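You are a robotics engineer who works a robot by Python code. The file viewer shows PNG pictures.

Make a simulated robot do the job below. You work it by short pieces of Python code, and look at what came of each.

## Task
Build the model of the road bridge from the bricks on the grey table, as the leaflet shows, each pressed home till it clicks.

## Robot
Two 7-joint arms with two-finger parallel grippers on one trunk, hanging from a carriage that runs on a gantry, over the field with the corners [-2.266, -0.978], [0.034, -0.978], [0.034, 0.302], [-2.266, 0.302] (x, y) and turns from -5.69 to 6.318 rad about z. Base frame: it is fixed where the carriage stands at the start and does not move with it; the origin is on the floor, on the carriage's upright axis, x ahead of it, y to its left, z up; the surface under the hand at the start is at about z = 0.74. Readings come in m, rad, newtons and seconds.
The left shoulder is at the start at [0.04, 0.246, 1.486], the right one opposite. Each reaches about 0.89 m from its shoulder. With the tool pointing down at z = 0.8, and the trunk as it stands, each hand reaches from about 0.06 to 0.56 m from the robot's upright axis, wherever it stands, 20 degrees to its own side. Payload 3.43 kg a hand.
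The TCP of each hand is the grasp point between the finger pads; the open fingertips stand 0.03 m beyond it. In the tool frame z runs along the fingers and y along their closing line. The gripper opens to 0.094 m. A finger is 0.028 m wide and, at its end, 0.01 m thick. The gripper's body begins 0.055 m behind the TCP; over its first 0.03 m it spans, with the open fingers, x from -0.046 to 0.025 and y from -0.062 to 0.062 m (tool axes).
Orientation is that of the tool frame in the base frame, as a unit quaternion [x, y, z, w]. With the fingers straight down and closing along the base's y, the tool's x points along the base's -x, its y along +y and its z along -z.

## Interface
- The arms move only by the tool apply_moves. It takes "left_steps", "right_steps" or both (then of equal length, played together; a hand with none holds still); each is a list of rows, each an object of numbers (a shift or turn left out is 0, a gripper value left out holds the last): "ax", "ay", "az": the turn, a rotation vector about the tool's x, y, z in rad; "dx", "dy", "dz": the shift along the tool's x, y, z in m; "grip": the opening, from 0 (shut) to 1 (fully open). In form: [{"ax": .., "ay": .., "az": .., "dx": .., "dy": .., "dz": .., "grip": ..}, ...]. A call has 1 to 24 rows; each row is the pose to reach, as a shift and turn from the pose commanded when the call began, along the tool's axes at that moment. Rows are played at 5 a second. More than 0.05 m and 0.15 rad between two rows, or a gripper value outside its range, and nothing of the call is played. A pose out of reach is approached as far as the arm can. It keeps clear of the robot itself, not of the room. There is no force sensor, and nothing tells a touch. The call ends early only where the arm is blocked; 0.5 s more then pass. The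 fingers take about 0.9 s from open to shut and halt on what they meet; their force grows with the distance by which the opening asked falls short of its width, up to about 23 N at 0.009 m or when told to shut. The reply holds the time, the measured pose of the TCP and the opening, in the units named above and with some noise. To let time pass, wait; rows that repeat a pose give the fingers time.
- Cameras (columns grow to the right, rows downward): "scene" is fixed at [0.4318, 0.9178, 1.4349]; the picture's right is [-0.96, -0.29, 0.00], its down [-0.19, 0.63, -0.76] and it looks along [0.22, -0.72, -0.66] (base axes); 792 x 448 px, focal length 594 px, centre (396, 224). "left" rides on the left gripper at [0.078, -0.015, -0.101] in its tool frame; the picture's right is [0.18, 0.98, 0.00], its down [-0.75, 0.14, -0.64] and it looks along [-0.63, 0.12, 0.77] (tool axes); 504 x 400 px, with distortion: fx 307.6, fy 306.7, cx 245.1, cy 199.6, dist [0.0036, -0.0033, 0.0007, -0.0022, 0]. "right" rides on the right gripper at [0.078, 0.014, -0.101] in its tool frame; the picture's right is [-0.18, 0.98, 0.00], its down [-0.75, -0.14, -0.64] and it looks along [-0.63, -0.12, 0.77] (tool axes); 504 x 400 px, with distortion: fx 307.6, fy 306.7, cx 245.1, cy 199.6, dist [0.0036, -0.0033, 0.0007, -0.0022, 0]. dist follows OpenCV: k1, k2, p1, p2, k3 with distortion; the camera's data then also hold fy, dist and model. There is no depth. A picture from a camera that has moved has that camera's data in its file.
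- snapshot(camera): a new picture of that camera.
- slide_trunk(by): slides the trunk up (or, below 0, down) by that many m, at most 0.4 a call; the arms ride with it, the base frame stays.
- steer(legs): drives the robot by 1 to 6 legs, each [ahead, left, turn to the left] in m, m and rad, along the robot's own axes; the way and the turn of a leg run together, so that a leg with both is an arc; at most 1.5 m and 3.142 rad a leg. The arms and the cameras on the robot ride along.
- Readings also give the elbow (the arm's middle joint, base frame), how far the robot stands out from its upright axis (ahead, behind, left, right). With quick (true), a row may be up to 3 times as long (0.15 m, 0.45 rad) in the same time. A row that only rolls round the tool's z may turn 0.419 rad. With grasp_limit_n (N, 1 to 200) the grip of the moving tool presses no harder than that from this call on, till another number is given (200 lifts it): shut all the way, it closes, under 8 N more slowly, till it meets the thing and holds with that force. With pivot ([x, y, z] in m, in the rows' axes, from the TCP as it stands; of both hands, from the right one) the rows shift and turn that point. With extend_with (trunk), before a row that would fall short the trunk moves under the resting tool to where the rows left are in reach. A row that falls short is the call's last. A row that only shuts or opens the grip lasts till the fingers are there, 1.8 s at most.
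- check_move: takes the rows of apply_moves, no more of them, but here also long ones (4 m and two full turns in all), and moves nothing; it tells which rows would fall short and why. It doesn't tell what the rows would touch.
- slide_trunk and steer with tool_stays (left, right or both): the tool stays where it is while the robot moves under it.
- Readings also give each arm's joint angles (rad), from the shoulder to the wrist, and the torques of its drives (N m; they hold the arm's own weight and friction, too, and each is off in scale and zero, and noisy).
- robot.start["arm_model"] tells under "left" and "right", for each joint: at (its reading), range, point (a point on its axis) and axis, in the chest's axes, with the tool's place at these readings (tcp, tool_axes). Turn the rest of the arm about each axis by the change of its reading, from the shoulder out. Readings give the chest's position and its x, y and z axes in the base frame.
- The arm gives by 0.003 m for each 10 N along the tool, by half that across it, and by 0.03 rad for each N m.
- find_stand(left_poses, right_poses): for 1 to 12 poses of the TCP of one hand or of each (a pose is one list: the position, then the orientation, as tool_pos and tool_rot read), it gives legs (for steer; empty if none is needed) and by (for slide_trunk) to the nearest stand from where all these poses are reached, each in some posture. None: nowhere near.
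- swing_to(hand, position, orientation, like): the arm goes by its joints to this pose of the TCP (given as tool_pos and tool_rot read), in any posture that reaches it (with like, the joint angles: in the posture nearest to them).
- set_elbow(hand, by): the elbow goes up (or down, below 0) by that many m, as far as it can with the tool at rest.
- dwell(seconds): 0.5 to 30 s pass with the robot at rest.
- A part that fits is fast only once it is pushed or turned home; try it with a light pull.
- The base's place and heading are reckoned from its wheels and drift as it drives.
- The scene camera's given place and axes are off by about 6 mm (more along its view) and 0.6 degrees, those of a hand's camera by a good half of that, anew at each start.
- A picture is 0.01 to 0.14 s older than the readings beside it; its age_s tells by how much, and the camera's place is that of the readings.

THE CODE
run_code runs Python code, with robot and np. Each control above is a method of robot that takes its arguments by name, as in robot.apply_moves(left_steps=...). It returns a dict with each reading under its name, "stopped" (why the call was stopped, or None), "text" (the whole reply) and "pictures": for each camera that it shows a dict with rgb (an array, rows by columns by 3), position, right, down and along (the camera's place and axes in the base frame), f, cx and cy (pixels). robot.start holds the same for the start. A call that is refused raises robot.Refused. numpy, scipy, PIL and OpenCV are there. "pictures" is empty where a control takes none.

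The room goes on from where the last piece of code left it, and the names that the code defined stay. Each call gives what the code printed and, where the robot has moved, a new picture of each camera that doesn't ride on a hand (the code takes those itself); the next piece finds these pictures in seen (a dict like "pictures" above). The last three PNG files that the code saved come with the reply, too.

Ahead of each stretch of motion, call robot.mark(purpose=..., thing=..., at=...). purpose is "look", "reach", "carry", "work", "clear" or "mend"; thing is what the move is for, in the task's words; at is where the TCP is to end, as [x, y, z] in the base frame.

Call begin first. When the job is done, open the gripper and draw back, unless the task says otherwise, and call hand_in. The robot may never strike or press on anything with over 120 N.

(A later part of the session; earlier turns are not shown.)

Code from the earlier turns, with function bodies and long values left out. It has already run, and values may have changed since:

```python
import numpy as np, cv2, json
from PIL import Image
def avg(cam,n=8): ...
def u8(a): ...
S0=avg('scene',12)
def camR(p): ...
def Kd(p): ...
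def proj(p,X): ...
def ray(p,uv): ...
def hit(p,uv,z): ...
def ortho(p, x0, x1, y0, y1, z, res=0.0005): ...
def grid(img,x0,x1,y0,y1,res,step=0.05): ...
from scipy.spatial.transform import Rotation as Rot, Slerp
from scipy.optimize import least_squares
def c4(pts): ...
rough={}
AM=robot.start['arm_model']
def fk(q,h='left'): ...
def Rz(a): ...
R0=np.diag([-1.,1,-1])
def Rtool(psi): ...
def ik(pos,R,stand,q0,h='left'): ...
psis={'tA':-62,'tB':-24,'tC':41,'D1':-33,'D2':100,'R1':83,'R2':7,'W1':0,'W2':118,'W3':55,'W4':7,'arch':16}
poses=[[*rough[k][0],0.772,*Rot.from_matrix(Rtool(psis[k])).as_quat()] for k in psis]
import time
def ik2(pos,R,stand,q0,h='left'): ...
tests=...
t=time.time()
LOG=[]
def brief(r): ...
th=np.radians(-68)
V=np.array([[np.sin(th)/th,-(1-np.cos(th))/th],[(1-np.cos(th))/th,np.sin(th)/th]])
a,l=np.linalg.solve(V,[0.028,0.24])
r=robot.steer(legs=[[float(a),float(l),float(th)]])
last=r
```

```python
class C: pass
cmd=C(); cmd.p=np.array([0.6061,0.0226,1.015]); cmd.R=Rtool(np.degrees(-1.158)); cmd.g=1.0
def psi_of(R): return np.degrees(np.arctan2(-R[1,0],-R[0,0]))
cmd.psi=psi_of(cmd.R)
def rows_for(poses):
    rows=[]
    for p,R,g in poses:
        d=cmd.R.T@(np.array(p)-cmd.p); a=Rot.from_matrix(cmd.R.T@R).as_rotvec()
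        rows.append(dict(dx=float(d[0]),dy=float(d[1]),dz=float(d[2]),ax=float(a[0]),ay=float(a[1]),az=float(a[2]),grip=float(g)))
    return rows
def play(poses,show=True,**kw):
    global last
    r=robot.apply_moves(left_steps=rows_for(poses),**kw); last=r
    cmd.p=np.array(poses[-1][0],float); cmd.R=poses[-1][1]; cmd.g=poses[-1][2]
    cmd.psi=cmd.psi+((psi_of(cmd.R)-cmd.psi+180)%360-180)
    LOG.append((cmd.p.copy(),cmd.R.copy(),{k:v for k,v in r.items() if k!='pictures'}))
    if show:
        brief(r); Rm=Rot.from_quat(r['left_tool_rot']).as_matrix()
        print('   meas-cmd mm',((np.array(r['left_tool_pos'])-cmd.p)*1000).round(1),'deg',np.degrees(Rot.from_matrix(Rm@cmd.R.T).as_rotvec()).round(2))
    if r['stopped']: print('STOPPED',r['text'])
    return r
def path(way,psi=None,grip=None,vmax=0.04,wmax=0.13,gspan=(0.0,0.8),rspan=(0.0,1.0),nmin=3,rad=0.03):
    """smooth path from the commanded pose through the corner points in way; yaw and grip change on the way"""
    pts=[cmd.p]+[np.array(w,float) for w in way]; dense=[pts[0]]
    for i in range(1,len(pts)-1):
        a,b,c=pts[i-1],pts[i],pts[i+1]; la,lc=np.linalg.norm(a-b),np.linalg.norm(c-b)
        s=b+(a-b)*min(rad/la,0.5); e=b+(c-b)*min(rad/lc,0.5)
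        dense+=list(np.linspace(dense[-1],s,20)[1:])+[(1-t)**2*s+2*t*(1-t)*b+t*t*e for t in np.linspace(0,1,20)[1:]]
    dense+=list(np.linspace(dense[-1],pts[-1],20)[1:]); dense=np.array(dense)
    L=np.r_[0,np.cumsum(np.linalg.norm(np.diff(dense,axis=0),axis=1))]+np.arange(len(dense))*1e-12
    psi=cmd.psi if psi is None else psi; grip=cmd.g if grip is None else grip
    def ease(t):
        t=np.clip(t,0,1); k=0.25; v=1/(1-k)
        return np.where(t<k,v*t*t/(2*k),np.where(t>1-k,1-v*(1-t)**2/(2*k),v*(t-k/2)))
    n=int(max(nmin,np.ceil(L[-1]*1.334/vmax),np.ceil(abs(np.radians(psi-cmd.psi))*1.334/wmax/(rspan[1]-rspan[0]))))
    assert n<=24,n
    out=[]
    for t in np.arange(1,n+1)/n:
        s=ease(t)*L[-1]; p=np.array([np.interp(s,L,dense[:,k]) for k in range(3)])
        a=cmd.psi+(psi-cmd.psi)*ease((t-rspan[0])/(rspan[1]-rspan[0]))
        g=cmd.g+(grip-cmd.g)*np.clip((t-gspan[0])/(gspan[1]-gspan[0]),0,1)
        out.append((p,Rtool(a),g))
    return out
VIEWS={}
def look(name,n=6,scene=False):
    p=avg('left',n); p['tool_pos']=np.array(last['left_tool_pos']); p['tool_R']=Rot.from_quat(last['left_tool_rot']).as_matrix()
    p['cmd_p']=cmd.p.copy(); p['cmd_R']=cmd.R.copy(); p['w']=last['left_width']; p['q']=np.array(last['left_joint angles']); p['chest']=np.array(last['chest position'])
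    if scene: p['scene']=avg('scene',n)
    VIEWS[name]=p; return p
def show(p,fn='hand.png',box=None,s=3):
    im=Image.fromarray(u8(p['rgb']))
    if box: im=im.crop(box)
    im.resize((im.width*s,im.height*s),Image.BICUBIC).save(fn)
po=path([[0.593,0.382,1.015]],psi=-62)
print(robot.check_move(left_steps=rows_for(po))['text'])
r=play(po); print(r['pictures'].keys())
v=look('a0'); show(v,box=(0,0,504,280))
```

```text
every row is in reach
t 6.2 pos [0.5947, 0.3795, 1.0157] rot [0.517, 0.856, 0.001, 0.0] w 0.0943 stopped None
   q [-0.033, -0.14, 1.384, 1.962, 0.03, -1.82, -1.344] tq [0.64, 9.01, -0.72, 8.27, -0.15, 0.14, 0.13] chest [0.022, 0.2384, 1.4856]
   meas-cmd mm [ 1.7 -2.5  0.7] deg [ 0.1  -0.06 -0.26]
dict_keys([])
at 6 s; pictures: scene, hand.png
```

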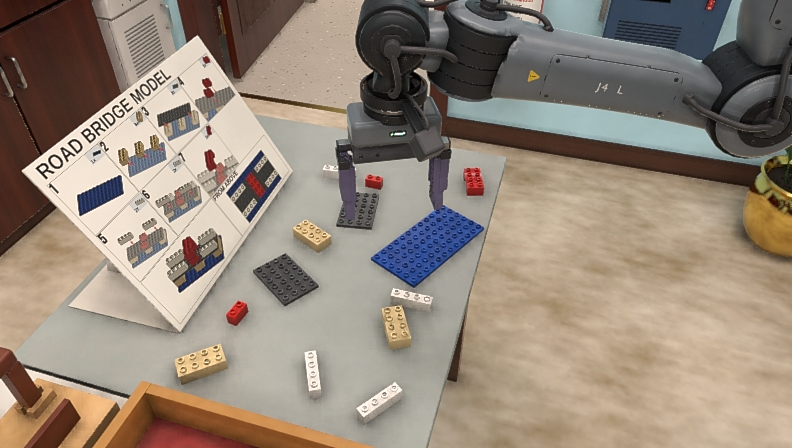

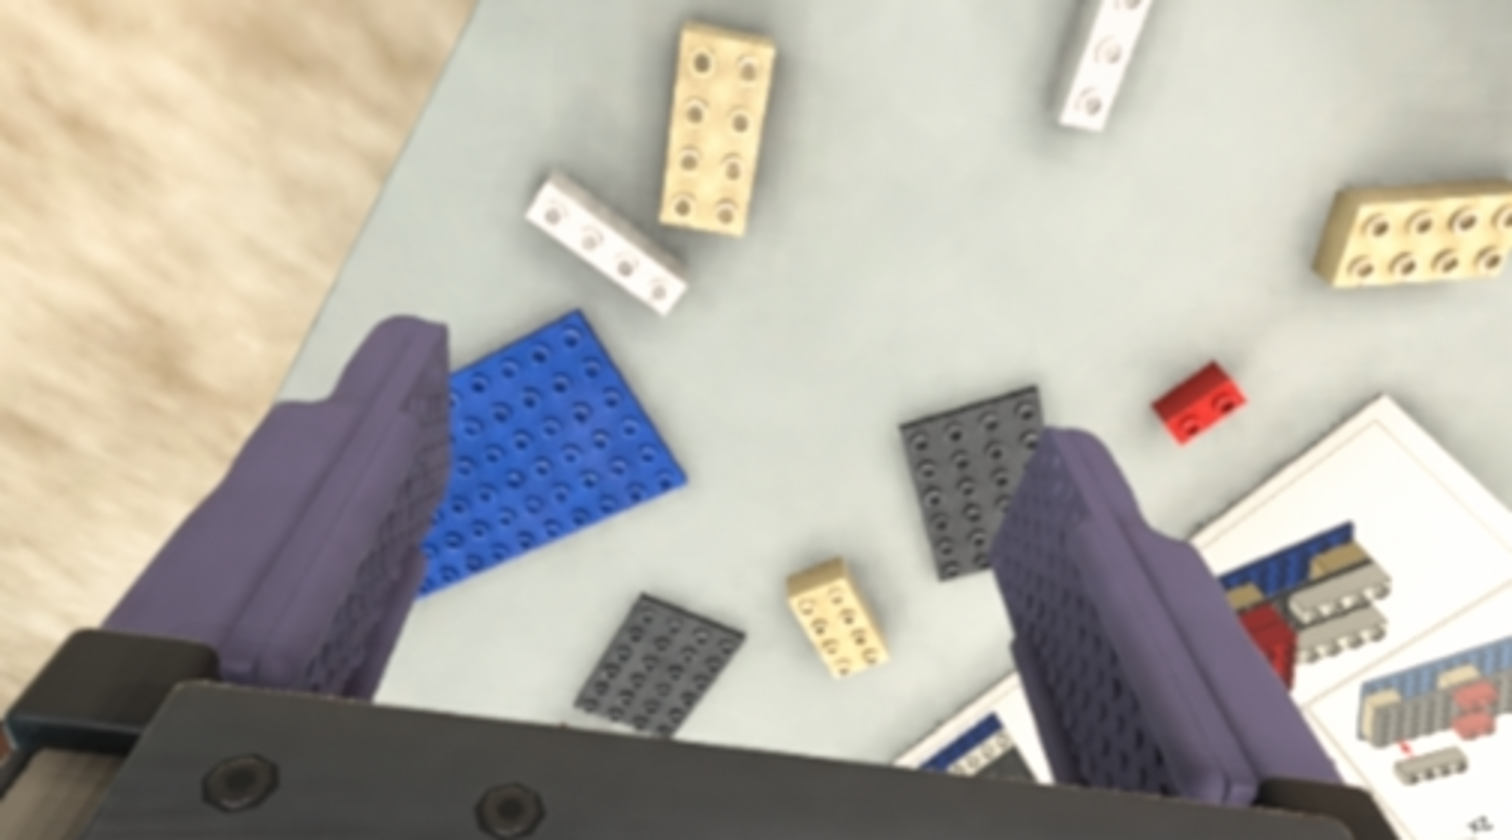

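```python
PIT=0.016; HB=0.0192; HP=0.0064; HS=0.0036; RS=0.0048; ZT=0.74
DIM={'blue':(12,6,'p'),'D1':(6,4,'p'),'D2':(6,4,'p'),'tA':(4,2,'b'),'tB':(4,2,'b'),'tC':(4,2,'b'),'R1':(2,1,'b'),'R2':(2,1,'b'),'W1':(4,1,'b'),'W2':(4,1,'b'),'W3':(4,1,'b'),'W4':(4,1,'b'),'arch':(4,2,'b')}
OBJ={k:np.array([xy[0],xy[1],ZT,a]) for k,(xy,a) in rough.items()}
def hgt(k): return HB if DIM[k][2]=='b' else HP
def studs(k,z=None):
    nx,ny,_=DIM[k]; z=hgt(k)+HS if z is None else z
    return np.array([[(i-(nx-1)/2)*PIT,(j-(ny-1)/2)*PIT,z] for i in range(nx) for j in range(ny)])
def tow(pose,X): return np.asarray(X)@Rz(pose[3]).T+pose[:3]
def wires(k):
    nx,ny,_=DIM[k]; a,b,h=nx*PIT/2-0.0002,ny*PIT/2-0.0002,hgt(k)
    c=np.array([[a,b],[-a,b],[-a,-b],[a,-b],[a,b]]); L=[]
    for z in (0,h): L.append(np.vstack([np.linspace([*c[i],z],[*c[i+1],z],8) for i in range(4)]))
    for i in range(4): L.append(np.array([[*c[i],0],[*c[i],h]]))
    t=np.linspace(0,2*np.pi,21)
    for s in studs(k): L.append(s+np.c_[RS*np.cos(t),RS*np.sin(t),0*t])
    return L
def overlay(p,objs,fn=None,box=(0,0,504,280),s=3,gam=1.0,extra=None):
    im=Image.fromarray(u8(255*(np.clip(p['rgb'],0,255)/255)**gam)).crop(box); im=np.array(im.resize((im.width*s,im.height*s),Image.BICUBIC))
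    def dr(X,col):
        if ((X-p['position'])@np.array(p['along'])).min()<0.02: return
        uv=(proj(p,X)+OFF-np.array(box[:2])+0.5)*s-0.5
        if np.abs(uv).max()<20000: cv2.polylines(im,[np.round(uv*16).astype(np.int32)],False,col,1,cv2.LINE_AA,4)
    for k,pose in objs.items():
        for w in wires(k.split('#')[0]): dr(tow(pose,w),(0,255,0) if '#' not in k else (255,0,255))
    for X in (extra or []): dr(np.asarray(X),(255,255,0))
    if fn: Image.fromarray(im).save(fn)
    return im
OFF=0.0
overlay(VIEWS['a0'],OBJ,'o.png');
```

```text
at 6 s; pictures: o.png
```

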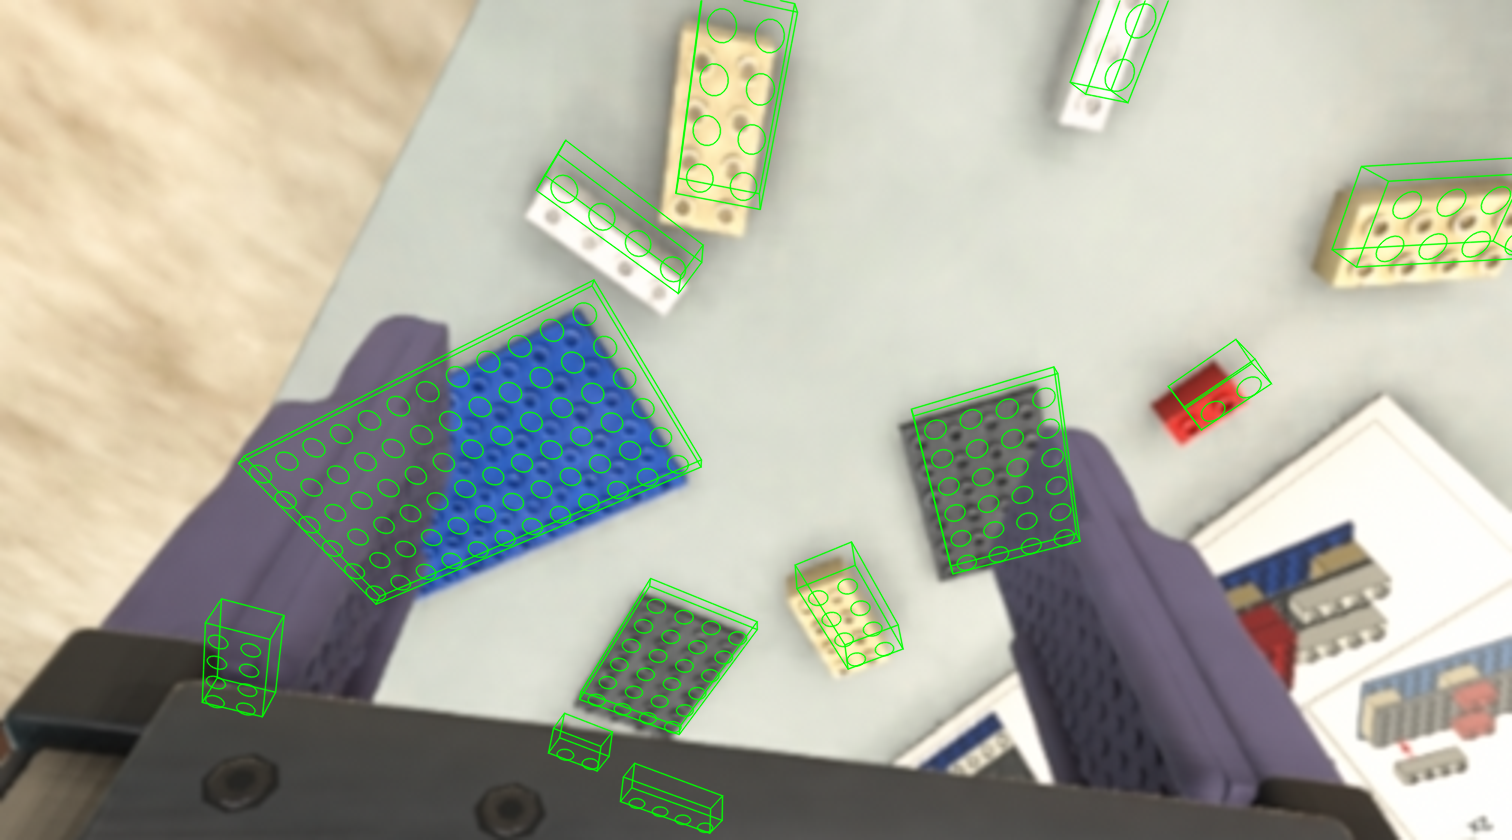

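```python
r=robot.slide_trunk(by=-0.18); last=r; brief(r)
cmd.p=cmd.p+[0,0,-0.18]
print(np.array(r['left_tool_pos'])-cmd.p)
v=look('a1',scene=True); show(v,box=(0,0,504,280))
```

```text
t 9.0 pos [0.5957, 0.3806, 0.8353] rot [0.514, 0.858, 0.0, 0.0] w 0.0943 stopped None
   q [-0.04, -0.14, 1.374, 1.963, 0.049, -1.82, -1.344] tq [1.05, 8.13, -0.32, 8.2, 0.01, 0.06, 0.02] chest [0.0232, 0.2379, 1.3056]
[ 0.0027 -0.0014  0.0003]
at 9 s; pictures: scene, hand.png
```

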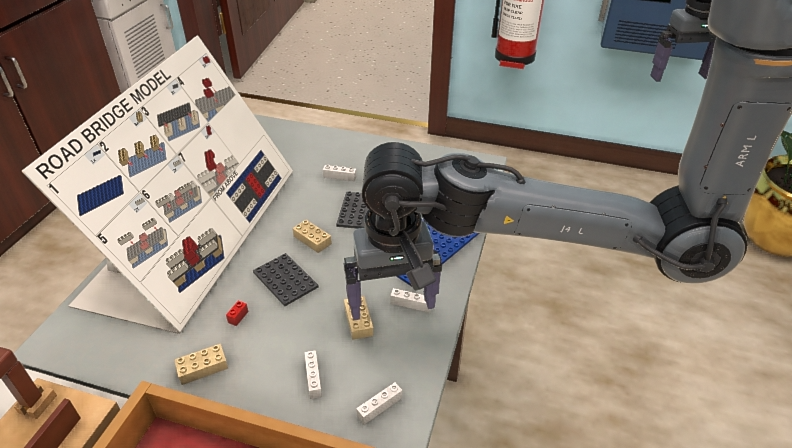

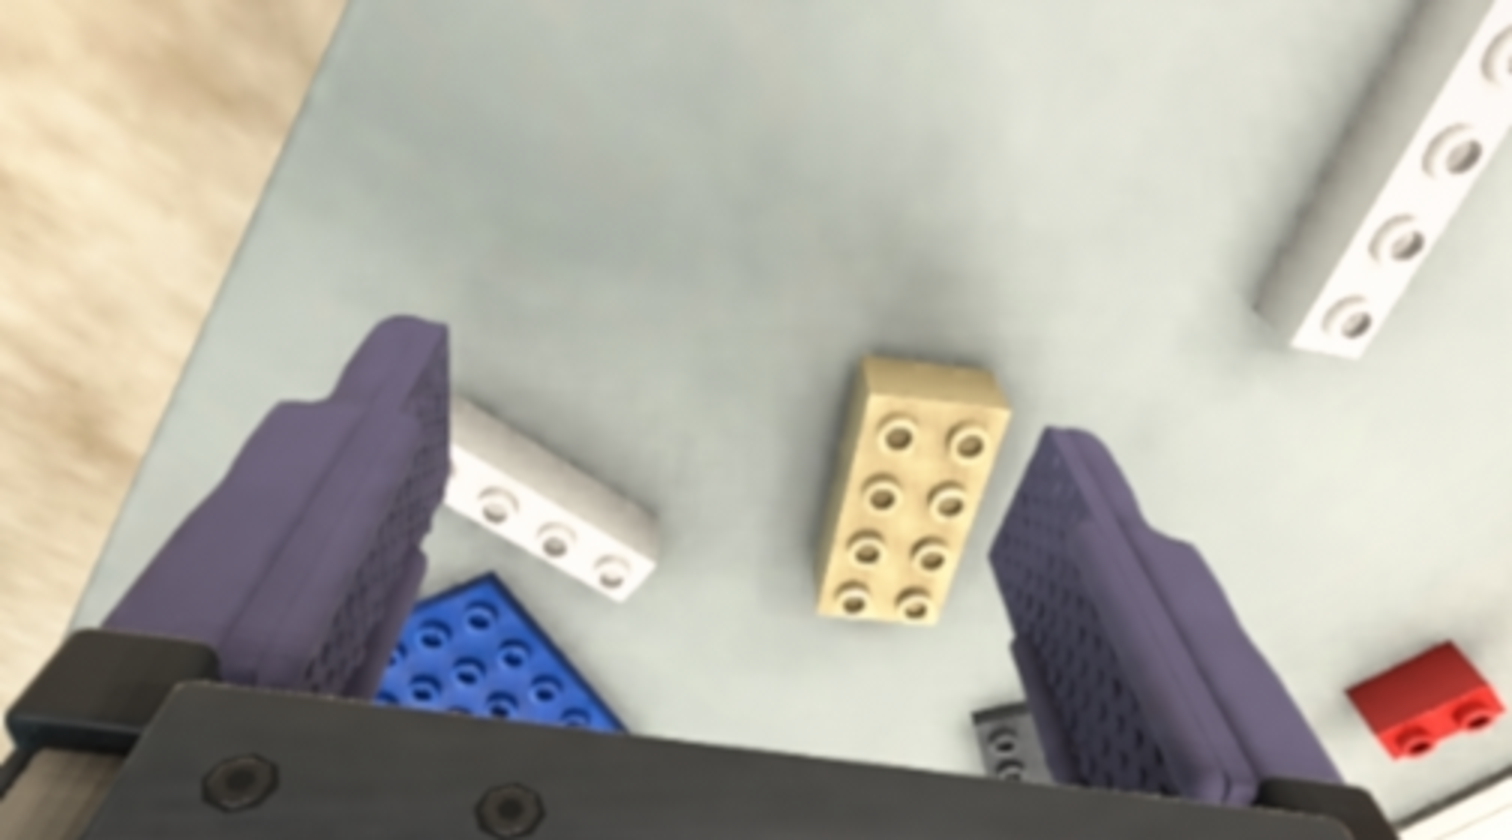

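```python
import os,shutil
print(os.cpu_count(), shutil.which('gcc'), shutil.which('cc'))
for m in ['numba','torch','jax','skimage','matplotlib']:
    try: __import__(m); print(m,'ok')
    except Exception as e: print(m,'no')
S1=VIEWS['a1']['scene']
d=np.abs(S1['rgb']-S0['rgb']).max(2)
Image.fromarray(np.vstack([u8(S1['rgb']),u8(np.dstack([d*3]*3))])).resize((1188,1344)).save('diff.png')
show(VIEWS['a1'],'z.png',box=(255,105,355,220),s=10)
```

```text
2 None None
numba no
torch no
jax no
skimage no
matplotlib no
at 9 s; pictures: diff.png, z.png
```

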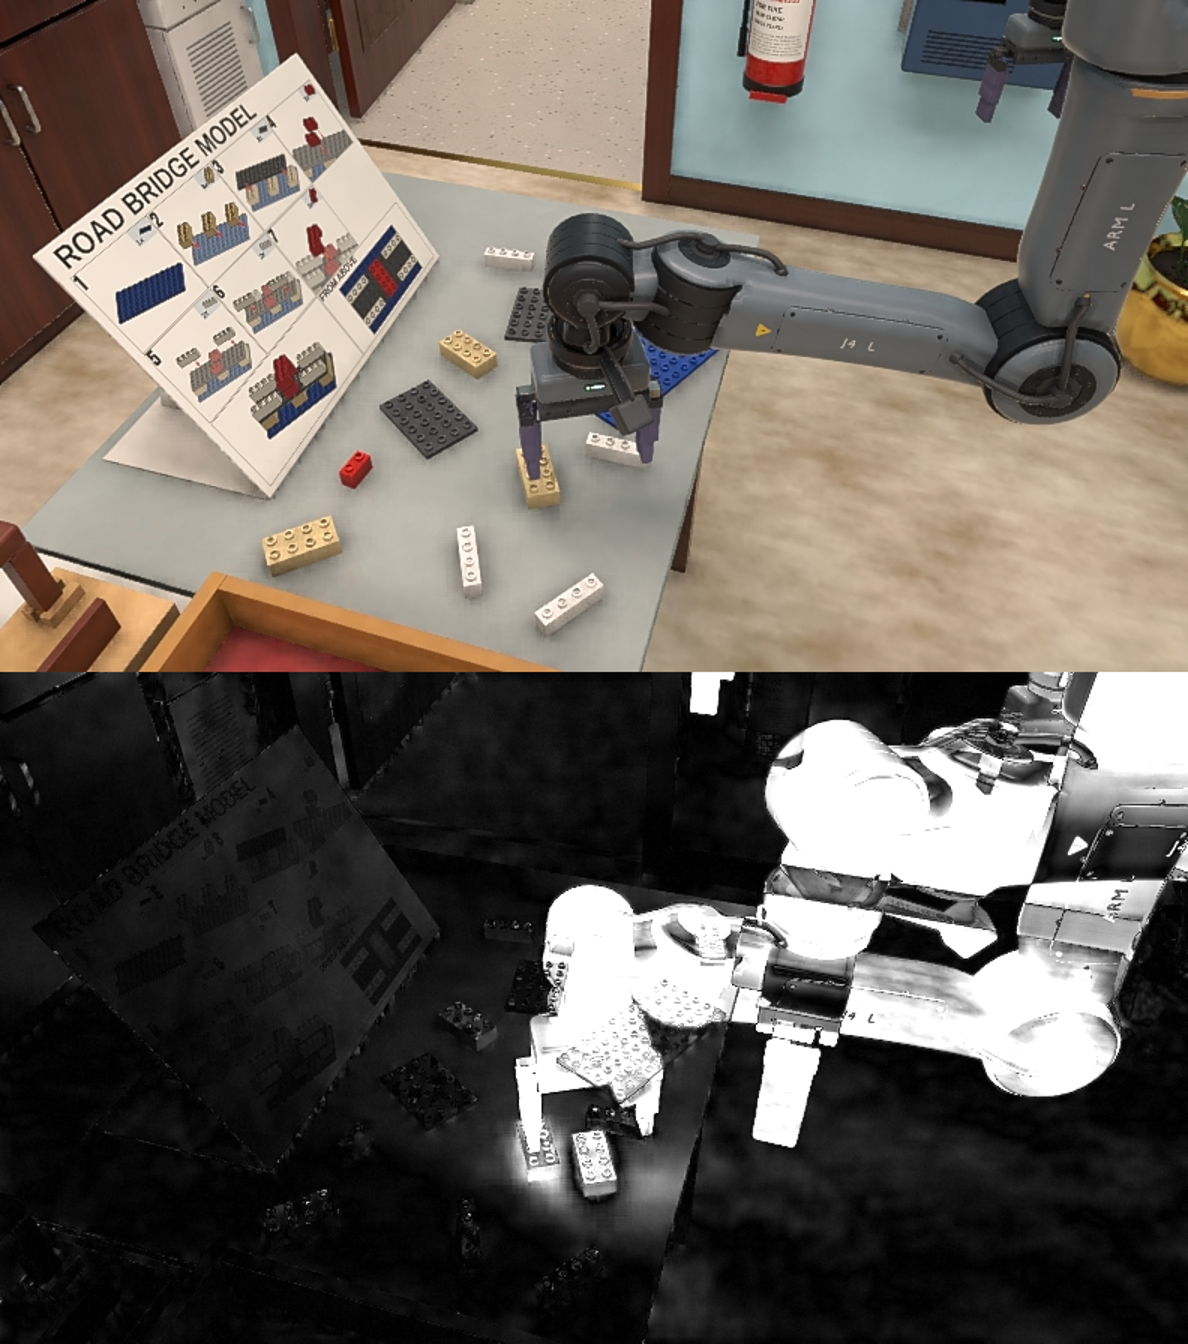

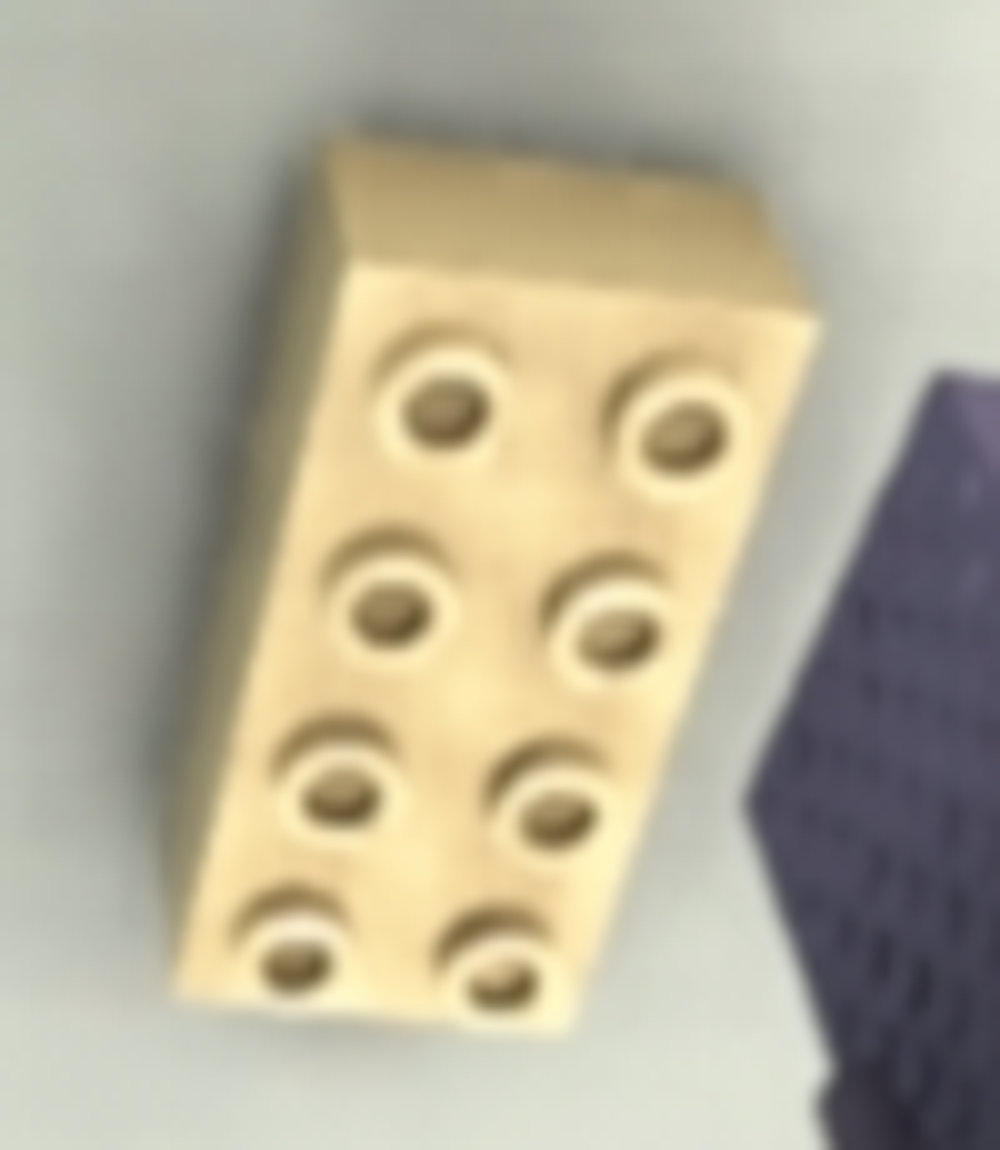

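```python
src=r'''
G=dict(PIT=0.016,HB=0.0192,HP=0.0064,HS=0.0042,RS=0.0047,RI=0.0030,GAP=0.0002,SIG=1.0,SIGS=0.5)
def hgt(k): return G['HB'] if DIM[k.split('#')[0]][2]=='b' else G['HP']
def PM(pose):
    pose=np.asarray(pose,float)
    R=Rz(pose[3])
    if len(pose)>4: R=Rot.from_rotvec(np.radians([pose[4],pose[5],0])).as_matrix()@R
    return R,pose[:3]
def tow(pose,X):
    R,t=PM(pose); return np.asarray(X)@R.T+t
def topose(R,t):
    z=R[:,2]; ax=np.cross([0,0,1.],z); n=np.linalg.norm(ax); rv=ax/(n+1e-12)*np.arctan2(n,z[2])
    Ry=Rot.from_rotvec(rv).as_matrix().T@R
    return np.r_[t,np.degrees(np.arctan2(Ry[1,0],Ry[0,0])),np.degrees(rv[:2])]
def studs(k,z=None):
    nx,ny,_=DIM[k.split('#')[0]]; z=hgt(k)+G['HS'] if z is None else z
    return np.array([[(i-(nx-1)/2)*G['PIT'],(j-(ny-1)/2)*G['PIT'],z] for i in range(nx) for j in range(ny)])
def wires(k):
    nx,ny,_=DIM[k.split('#')[0]]; a,b,h=nx*G['PIT']/2-G['GAP'],ny*G['PIT']/2-G['GAP'],hgt(k)
    c=np.array([[a,b],[-a,b],[-a,-b],[a,-b],[a,b]]); L=[]
    for z in (0,h): L.append(np.vstack([np.linspace([*c[i],z],[*c[i+1],z],8) for i in range(4)]))
    for i in range(4): L.append(np.array([[*c[i],0],[*c[i],h]]))
    t=np.linspace(0,2*np.pi,21)
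    for s in studs(k): L.append(s+np.c_[G['RS']*np.cos(t),G['RS']*np.sin(t),0*t])
    return L
def corners(k,m=0.0):
    nx,ny,_=DIM[k.split('#')[0]]; a,b,h=nx*G['PIT']/2+m,ny*G['PIT']/2+m,hgt(k)+G['HS']
    return np.array([[x,y,z] for x in(-a,a) for y in(-b,b) for z in(0,h)])
NB=17
def cast(k,pose,o,D):
    # returns depth, hit index, sparse shading basis for the hits
    nx,ny,_=DIM[k.split('#')[0]]; P_=G['PIT']; a,b,h=nx*P_/2-G['GAP'],ny*P_/2-G['GAP'],hgt(k); hs,rs,ri=G['HS'],G['RS'],G['RI']
    R,t=PM(pose); oo=((o-t)@R).astype(np.float32); d=R.T.astype(np.float32)@D
    ox,oy,oz=oo; dx,dy,dz=d; dz=np.minimum(dz,-1e-3)
    with np.errstate(all='ignore'):
        x1=(-a-ox)/dx; x2=(a-ox)/dx; y1=(-b-oy)/dy; y2=(b-oy)/dy
    tx=np.minimum(x1,x2); ty=np.minimum(y1,y2); tf=np.minimum(np.minimum(np.maximum(x1,x2),np.maximum(y1,y2)),-oz/dz)
    ts=(h+hs-oz)/dz
    idx=np.nonzero(np.maximum(np.maximum(tx,ty),ts)<tf)[0]
    dx,dy,dz,tx,ty,tf,ts=[v[idx] for v in(dx,dy,dz,tx,ty,tf,ts)]
    tz=(h-oz)/dz; tn=np.maximum(np.maximum(tx,ty),tz); box=tn<tf
    tm=(ts+tz)/2
    cx=(np.clip(np.round((ox+tm*dx)/P_+(nx-1)/2),0,nx-1)-(nx-1)/2)*P_; cy=(np.clip(np.round((oy+tm*dy)/P_+(ny-1)/2),0,ny-1)-(ny-1)/2)*P_
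    px=ox+ts*dx-cx; py=oy+ts*dy-cy; r2=px*px+py*py; A=dx*dx+dy*dy+1e-9; Bq=px*dx+py*dy
    ring=(r2<=rs*rs)&(r2>=ri*ri); hole=r2<ri*ri
    dis=Bq*Bq-A*(r2-rs*rs); so=(-Bq-np.sqrt(np.maximum(dis,0)))/A
    outer=(r2>rs*rs)&(dis>0)&(so>0)&(ts+so<tz)
    si=(-Bq+np.sqrt(np.maximum(Bq*Bq-A*(r2-ri*ri),0)))/A
    inner=hole&(ts+si<tz); bot=hole&~inner
    st=ring|hole|outer; box&=~st
    T=np.where(ring,ts,np.where(outer,ts+so,np.where(inner,ts+si,np.where(bot,tz,np.where(box,tn,np.inf)))))
    top=box&(tn==tz); sx=box&(tn==tx)&~top; sy=box&~top&~sx
    Tf=np.where(np.isfinite(T),T,0); X=ox+Tf*dx; Y=oy+Tf*dy; Z=oz+Tf*dz
    ux=(X-cx)/rs; uy=(Y-cy)/rs; zz=(Z-h)/hs
    fx=(X/P_+(nx-1)/2+0.5)%1-0.5; fy=(Y/P_+(ny-1)/2+0.5)%1-0.5
    ao=np.exp(-np.maximum(np.sqrt(fx*fx+fy*fy)*P_-rs,0)/0.002)
    B=np.stack([top,top*ao,sx,sx*Z/h,sy,sy*Z/h,ring,outer,outer*ux,outer*uy,outer*zz,inner,inner*ux,inner*uy,inner*zz,bot,(top|ring)*X/a]).astype(np.float32)
    return idx,T,B
def hullmask(p,X,shape,grow=0):
    X=np.asarray(X,float); Xc=(X-p['position'])@camR(p).T; X=X[Xc[:,2]>0.01]
    m=np.zeros(shape,np.uint8)
    if len(X)>2:
        uv=np.clip(proj(p,X),-3000,3000); cv2.fillConvexPoly(m,cv2.convexHull(np.round(uv).astype(np.int32)),1)
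    if grow: m=cv2.dilate(m,cv2.getStructuringElement(cv2.MORPH_ELLIPSE,(2*grow+1,2*grow+1)))
    return m>0
def handmask(p):
    rgb=p['rgb']; H,W=rgb.shape[:2]
    if 'fy' not in p: return np.zeros((H,W),bool)
    r,g,b=[cv2.GaussianBlur(np.ascontiguousarray(rgb[...,i]),(0,0),0.7) for i in range(3)]
    m=(b-g>5+0.04*g)&(r-g>-3)&(b<1.75*r)&(r<1.05*b)&(g>0.62*r)
    m=cv2.morphologyEx(m.astype(np.uint8),cv2.MORPH_OPEN,np.ones((4,4),np.uint8))
    m=cv2.morphologyEx(m,cv2.MORPH_CLOSE,np.ones((3,3),np.uint8))
    n,lab,st,_=cv2.connectedComponentsWithStats(m); m=np.isin(lab,[i for i in range(1,n) if st[i,4]>500]).astype(np.uint8)
    v,u=np.mgrid[:H,:W]; m[v>226+(u-60)*0.108]=1
    m[(v>205)&(u<75)]=1
    return cv2.dilate(m,cv2.getStructuringElement(cv2.MORPH_ELLIPSE,(7,7)))>0
class Fit:
    def __init__(s,p,objs,roi_keys=None,occl=None,margin=4,ss=3,hp=3.0,mask=None,ground=True):
        s.p=p; s.ss=ss; s.hp=hp; H,W=p['rgb'].shape[:2]; m=np.zeros((H,W),bool)
        for k in (roi_keys or objs): m|=hullmask(p,tow(objs[k],corners(k)),(H,W),margin)
        m&=~handmask(p); m[:2]=0; m[:,:2]=0; m[-2:]=0; m[:,-2:]=0
        for k,po in (occl or {}).items(): m&=~hullmask(p,tow(po,corners(k)),(H,W),2)
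        if mask is not None: m&=~mask
        ys,xs=np.nonzero(m); s.n=len(ys); s.ground=ground
        s.y0,s.y1,s.x0,s.x1=max(ys.min()-4,0),min(ys.max()+5,H),max(xs.min()-4,0),min(xs.max()+5,W)
        s.m=m[s.y0:s.y1,s.x0:s.x1]; s.h,s.w=s.m.shape; s.mf=s.m.astype(np.float32)
        big=cv2.dilate(s.m.astype(np.uint8),np.ones((7,7),np.uint8))>0
        vv,uu=np.nonzero(big); s.pix=vv*s.w+uu; rng=np.random.default_rng(0)
        oj,oi=np.mgrid[:ss,:ss]; oi=oi.ravel(); oj=oj.ravel()
        du=(oi+(oj+0.5)/ss)/ss-0.5; dv=(oj+(ss-1-oi+0.5)/ss)/ss-0.5
        uv=np.stack([(uu+s.x0)[:,None]+du,(vv+s.y0)[:,None]+dv],-1).reshape(-1,2)
        s.D=np.ascontiguousarray(ray(p,uv).T.astype(np.float32)); s.rp=np.repeat(s.pix,ss*ss)
        s.sig=G['SIG'] if 'fy' in p else G['SIGS']
        s.I=np.asarray(p['rgb'],np.float32)[s.y0:s.y1,s.x0:s.x1]; s.den=cv2.GaussianBlur(s.mf,(0,0),hp)+1e-6
        s.Ih=s.high(s.I); s.cache={}
    def high(s,A):
        out=[]
        for i in range(0,A.shape[2],4):
            a=np.ascontiguousarray(A[...,i:i+4]); lo=cv2.GaussianBlur(a*s.mf[...,None],(0,0),s.hp).reshape(a.shape)/s.den[...,None]
            out.append((a-0.9*lo)[s.m])
        return np.hstack(out)
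    def casts(s,objs):
        N=s.D.shape[1]; best=np.full(N,np.inf,np.float32); res=[]
        for k,po in objs.items():
            key=(tuple(np.asarray(po,float)),tuple(G.values()))
            if s.cache.get(k,(None,))[0]!=key: s.cache[k]=(key,cast(k,po,s.p['position'],s.D))
            idx,T,B=s.cache[k][1]; best[idx]=np.minimum(best[idx],T); res.append((idx,T,B))
        return best,res
    def bgb(s,objs,best):
        bg=~np.isfinite(best); idx=np.nonzero(bg)[0]; ao=np.zeros(len(idx),np.float32); ao2=ao.copy()
        if s.ground:
            k,po=next(iter(objs.items())); R,t=PM(po); oo=(s.p['position']-t)@R; d=R.T@s.D[:,idx]; T=-oo[2]/np.minimum(d[2],-1e-3)
            nx,ny,_=DIM[k.split('#')[0]]
            dd=np.hypot(np.maximum(np.abs(oo[0]+T*d[0])-nx*G['PIT']/2,0),np.maximum(np.abs(oo[1]+T*d[1])-ny*G['PIT']/2,0))
            ao=np.exp(-dd/0.002); ao2=np.exp(-dd/0.007)
        return idx,np.stack([np.ones(len(idx)),ao,ao2]).astype(np.float32)
    def acc(s,idx,B):
        rp=s.rp[idx]; return np.stack([np.bincount(rp,b,s.h*s.w) for b in B],-1).astype(np.float32).reshape(s.h,s.w,-1)/s.ss**2
    def blur(s,A): return np.concatenate([cv2.GaussianBlur(np.ascontiguousarray(A[...,i:i+4]),(0,0),s.sig).reshape(s.h,s.w,-1) for i in range(0,A.shape[2],4)],2)
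    def basis(s,objs):
        best,res=s.casts(objs); out=[]
        for idx,T,B in res:
            v=(T<=best[idx])&np.isfinite(T); out.append(s.acc(idx[v],B[:,v]))
        out.append(s.acc(*s.bgb(objs,best)))
        return s.blur(np.concatenate(out,2))
    def image(s,objs,c):
        best,res=s.casts(objs); im=0
        for i,(idx,T,B) in enumerate(res):
            v=(T<=best[idx])&np.isfinite(T); im=im+s.acc(idx[v],c[i*NB:(i+1)*NB].T@B[:,v])
        idx,B=s.bgb(objs,best); im=im+s.acc(idx,c[-3:].T@B)
        return s.blur(im)
    def colours(s,objs,w=None):
        Bs=s.basis(objs); Bh=s.high(Bs).astype(float); w=np.ones(s.n) if w is None else w
        Bw=Bh*w[:,None]; Minv=np.linalg.inv(Bw.T@Bw+0.01*np.eye(Bh.shape[1]))
        c=Minv@(Bw.T@(s.Ih*w[:,None])); s.model=Bs@c
        return c.astype(np.float32),s.Ih-Bh@c,Bw,Minv
    def solve(s,f,x0,steps,iters=6,prior=None,verb=False):
        x=np.array(x0,float); steps=np.array(steps,float); act=np.nonzero(steps)[0]; w=None
        for it in range(iters):
            c,r,Bw,Minv=s.colours(f(x),w); e=np.linalg.norm(r,axis=1); sc=2.5*np.median(e)+1; w=1/np.sqrt(1+(e/sc)**2)
            c,r,Bw,Minv=s.colours(f(x),w); J=[]
            for i in act:
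                d=np.zeros(len(x)); d[i]=steps[i]
                j=s.high(s.image(f(x+d),c)-s.image(f(x-d),c))*w[:,None]/2
                J.append((j-Bw@(Minv@(Bw.T@j))).ravel())
            J=np.array(J).T; rw=(r*w[:,None]).ravel(); var=np.mean(rw**2)*25
            H=J.T@J/var; g=J.T@rw/var
            if prior is not None:
                mu,sg=[np.array(v,float)[act] for v in prior]; iv=(steps[act]/sg)**2; H=H+np.diag(iv); g=g+iv*(mu-x[act])/steps[act]
            dxs=np.linalg.solve(H+1e-6*np.eye(len(act)),g); dxs*=min(1.3,5/np.abs(dxs).max()); x[act]+=dxs*steps[act]
            if verb: print(it,np.sqrt(np.mean(r**2)).round(2),x.round(5))
            if np.abs(dxs).max()<0.08: break
        c,r,_,_=s.colours(f(x),w); s.rms=np.sqrt(np.mean(r**2)); s.r=r; s.sd=np.zeros(len(x)); s.cov=np.linalg.inv(H+1e-6*np.eye(len(act)))*np.outer(steps[act],steps[act]); s.sd[act]=np.sqrt(np.diag(s.cov))
        return x
    def pic(s,sc=5,gam=1.0):
        e=np.zeros_like(s.I); e[s.m]=s.r*3; g=lambda a:255*(np.clip(a,0,255)/255)**gam
        im=np.hstack([g(s.I),g(s.model)*s.m[...,None],(128+e)*s.m[...,None]]); sc=min(sc,1700/im.shape[1])
        return cv2.resize(u8(im),None,fx=sc,fy=sc,interpolation=cv2.INTER_CUBIC)
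ST6=[3e-4,3e-4,4e-4,0.4,0.6,0.6]; ST4=[3e-4,3e-4,4e-4,0.4,0,0]; ST3=[3e-4,3e-4,0,0.4,0,0]
def p6(po): return np.r_[po,np.zeros(6-len(po))]
def fit1(p,k,pose,steps=ST4,occl=None,prior=None,rounds=2,iters=6,**kw):
    x=p6(pose)
    for i in range(rounds):
        F=Fit(p,{k:x},occl=occl,ss=2 if i<rounds-1 else 3,**kw); x=F.solve(lambda x:{k:x},x,steps,iters,prior)
    return x,F
def fmt(x): return '[%.2f %.2f %.2f mm | '%tuple(np.array(x[:3])*1000)+' '.join('%.2f'%v for v in x[3:])+']'
def vstack(ims,fn):
    W=max(i.shape[1] for i in ims); Image.fromarray(np.vstack([np.pad(i,((0,4),(0,W-i.shape[1]),(0,0))) for i in ims])).save(fn)
'''
open('vis.py','w').write(src); exec(src)
v=VIEWS['a1']
def from_px(p,uv,z,sc=3):
    return hit(p,(np.array(uv,float)+0.5)/sc-0.5,z)
X=from_px(v,[[898,437],[968,443],[852,601],[914,605]],0.74+0.0234); c=X.mean(0); L=X[2]+X[3]-X[0]-X[1]
x0=[c[0],c[1],0.74,np.degrees(np.arctan2(L[1],L[0]))]; print(fmt(x0),np.linalg.norm(L)/2)
t=time.time(); x,F=fit1(v,'tA',x0,ST6); print(fmt(x),fmt(F.sd),F.rms,time.time()-t)
keys=['HB','HS','RS','RI','GAP']
def f(y):
    for k,val in zip(keys,y[6:]): G[k]=val
    return {'tA':y[:6]}
y=F.solve(f,np.r_[x,[G[k] for k in keys]],ST6+[3e-4,3e-4,2e-4,2e-4,2e-4],8); print(fmt(y[:6]),y[6:]*1000,F.sd[6:]*1000,F.rms)
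for sg in [0.7,0.85,1.0,1.15,1.3]:
    F.sig=sg; print(sg,np.sqrt(np.mean(F.colours(f(y))[1]**2)))
vstack([F.pic()],'fit.png'); Image.fromarray(u8(v['rgb']*(1-0.5*handmask(v)[...,None]))).resize((1008,800)).save('m.png')
```

```text
[653.25 369.58 740.00 mm | -58.94] 0.04616390689063717
[655.92 368.12 737.04 mm | -58.49 0.43 0.05] [0.08 0.06 0.10 mm | 0.04 0.08 0.09] 5.754741743427537 2.636488437652588
[655.96 368.10 737.04 mm | -58.44 0.54 0.11] [19.20566584  4.11011171  4.65565341  2.64773571  0.33875105] [0.0218107  0.04056291 0.03462686 0.0435205  0.02868386] 12.480706890062693
0.7 15.27418492403036
0.85 13.696177295904148
1.0 12.442993864109802
1.15 11.489962229650136
1.3 10.864179714950563
at 9 s; pictures: fit.png, m.png
```

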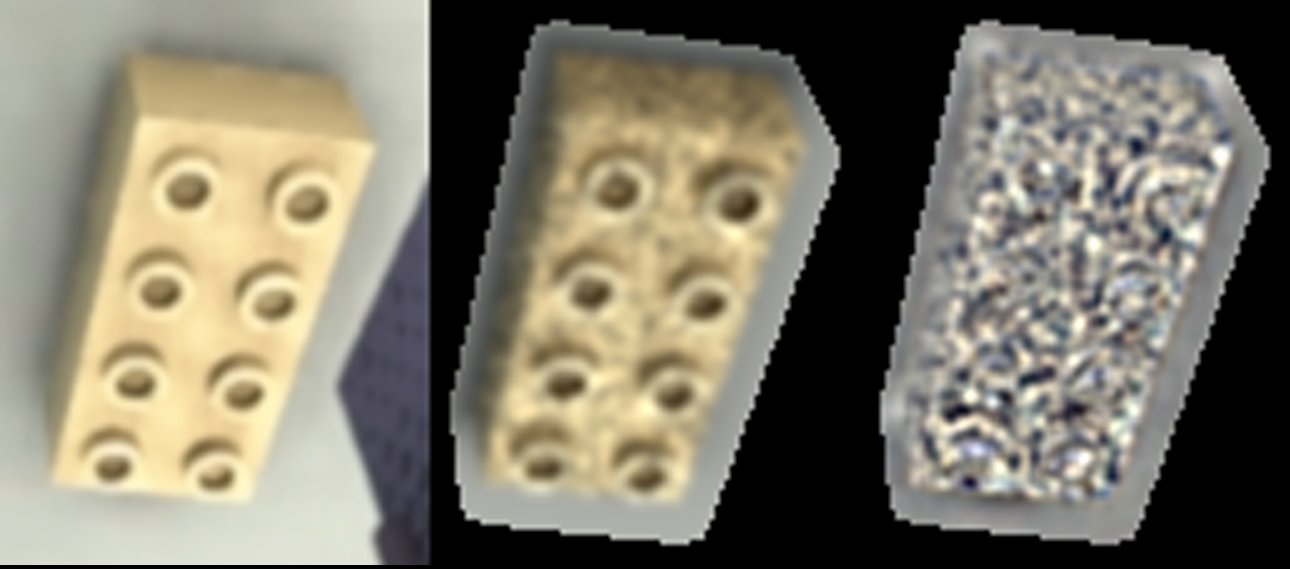

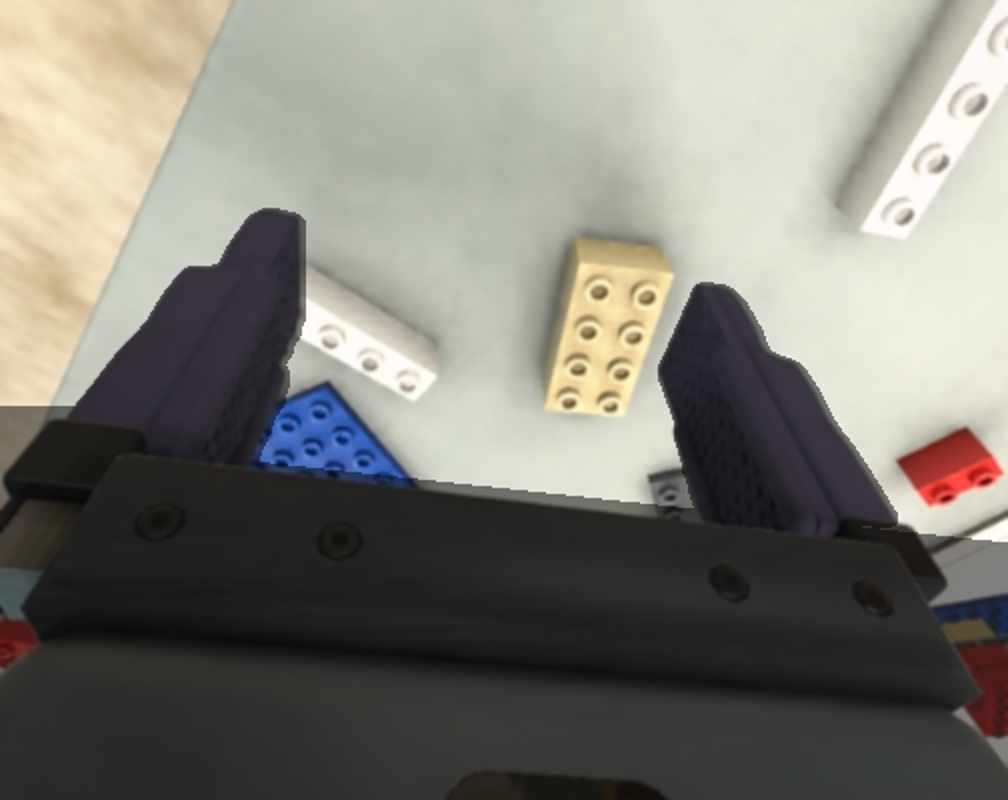

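```python
src=src.replace("    return idx,T,B\n","    return idx,T.astype(np.float32),B\n"); open('vis.py','w').write(src); exec(src)
x,F=fit1(v,'tA',x,ST6); print(fmt(x),fmt(F.sd),F.rms)
def f(y):
    for k,val in zip(keys,y[6:]): G[k]=float(val)
    return {'tA':y[:6]}
y=np.r_[x,[G[k] for k in keys]]
for rep in range(2):
    y=F.solve(f,y,ST6+[3e-4,3e-4,2e-4,2e-4,2e-4],8); print(fmt(y[:6]),y[6:]*1000,F.sd[6:]*1000,F.rms)
    sgs=[0.7,0.85,1.0,1.15,1.3,1.45]; e=[]
    for sg in sgs:
        F.sig=sg; e.append(np.sqrt(np.mean(F.colours(f(y))[1]**2)))
    print(np.round(e,2)); F.sig=G['SIG']=sgs[int(np.argmin(e))]
ims=[F.pic()]
v0=VIEWS['a0']
# registration of the rough map to the hand picture a0
pairs={'W1':[[553,215],[659,292]],'D1':[[921,443],[1026,411]],'blue':[[572,338],[664,475]]}
X=from_px(v0,[[572,338],[664,475]],0.738+0.0105); print(X,np.linalg.norm(X[0]-X[1]))
e=X[0]-X[1]; a=np.degrees(np.arctan2(e[1],e[0]))-90; c=X.mean(0)-Rz(a)@[5.5*0.016,0,0]
xb,Fb=fit1(v0,'blue',[c[0],c[1],0.738,a],ST4); print('blue',fmt(xb),fmt(Fb.sd),Fb.rms)
xb,Fb=fit1(v0,'blue',xb,ST6); print('blue',fmt(xb),fmt(Fb.sd),Fb.rms); ims.append(Fb.pic())
X=from_px(v0,[[701,63],[749,69],[683,207],[726,212]],0.738+0.0234); c=X.mean(0); L=X[2]+X[3]-X[0]-X[1]
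xa,Fa=fit1(v0,'tA',[c[0],c[1],0.738,np.degrees(np.arctan2(L[1],L[0]))],ST4); print('tA before',fmt(xa),fmt(Fa.sd),Fa.rms); ims.append(Fa.pic())
vstack(ims,'fit.png'); tA1=y[:6]
```

```text
[656.22 367.94 736.61 mm | -58.53 0.36 -0.12] [0.08 0.06 0.10 mm | 0.04 0.08 0.09] 5.767635022600111
[656.37 367.64 736.59 mm | -58.57 0.12 0.03] [19.34599811  3.69040019  4.1881224   2.7804904   0.14238604] [0.09348418 0.06582565 0.03825952 0.03454719 0.02657426] 5.213550404313942
[5.54 5.2  5.15 5.38 5.87 6.56]
[656.61 367.50 736.03 mm | -58.57 0.06 -0.12] [19.56208982  3.74676749  4.16920581  2.81661156  0.12986282] [0.10266423 0.06678385 0.03721138 0.03450516 0.02680961] 5.222456189870202
[5.54 5.2  5.15 5.39 5.89 6.57]
[[0.59490967 0.26922628 0.7485    ]
 [0.66423349 0.23781686 0.7485    ]] 0.0761074519326804
blue [593.38 172.09 736.94 mm | 64.85 0.00 0.00] [0.04 0.07 0.09 mm | 0.03 0.00 0.00] 4.520278966638444
blue [593.40 171.62 736.67 mm | 64.75 0.12 0.61] [0.04 0.07 0.10 mm | 0.04 0.07 0.09] 4.4622812393004585
tA before [594.07 369.08 737.90 mm | -61.74 0.00 0.00] [0.04 0.06 0.18 mm | 0.06 0.00 0.00] 5.451166853373963
at 9 s; pictures: fit.png
```

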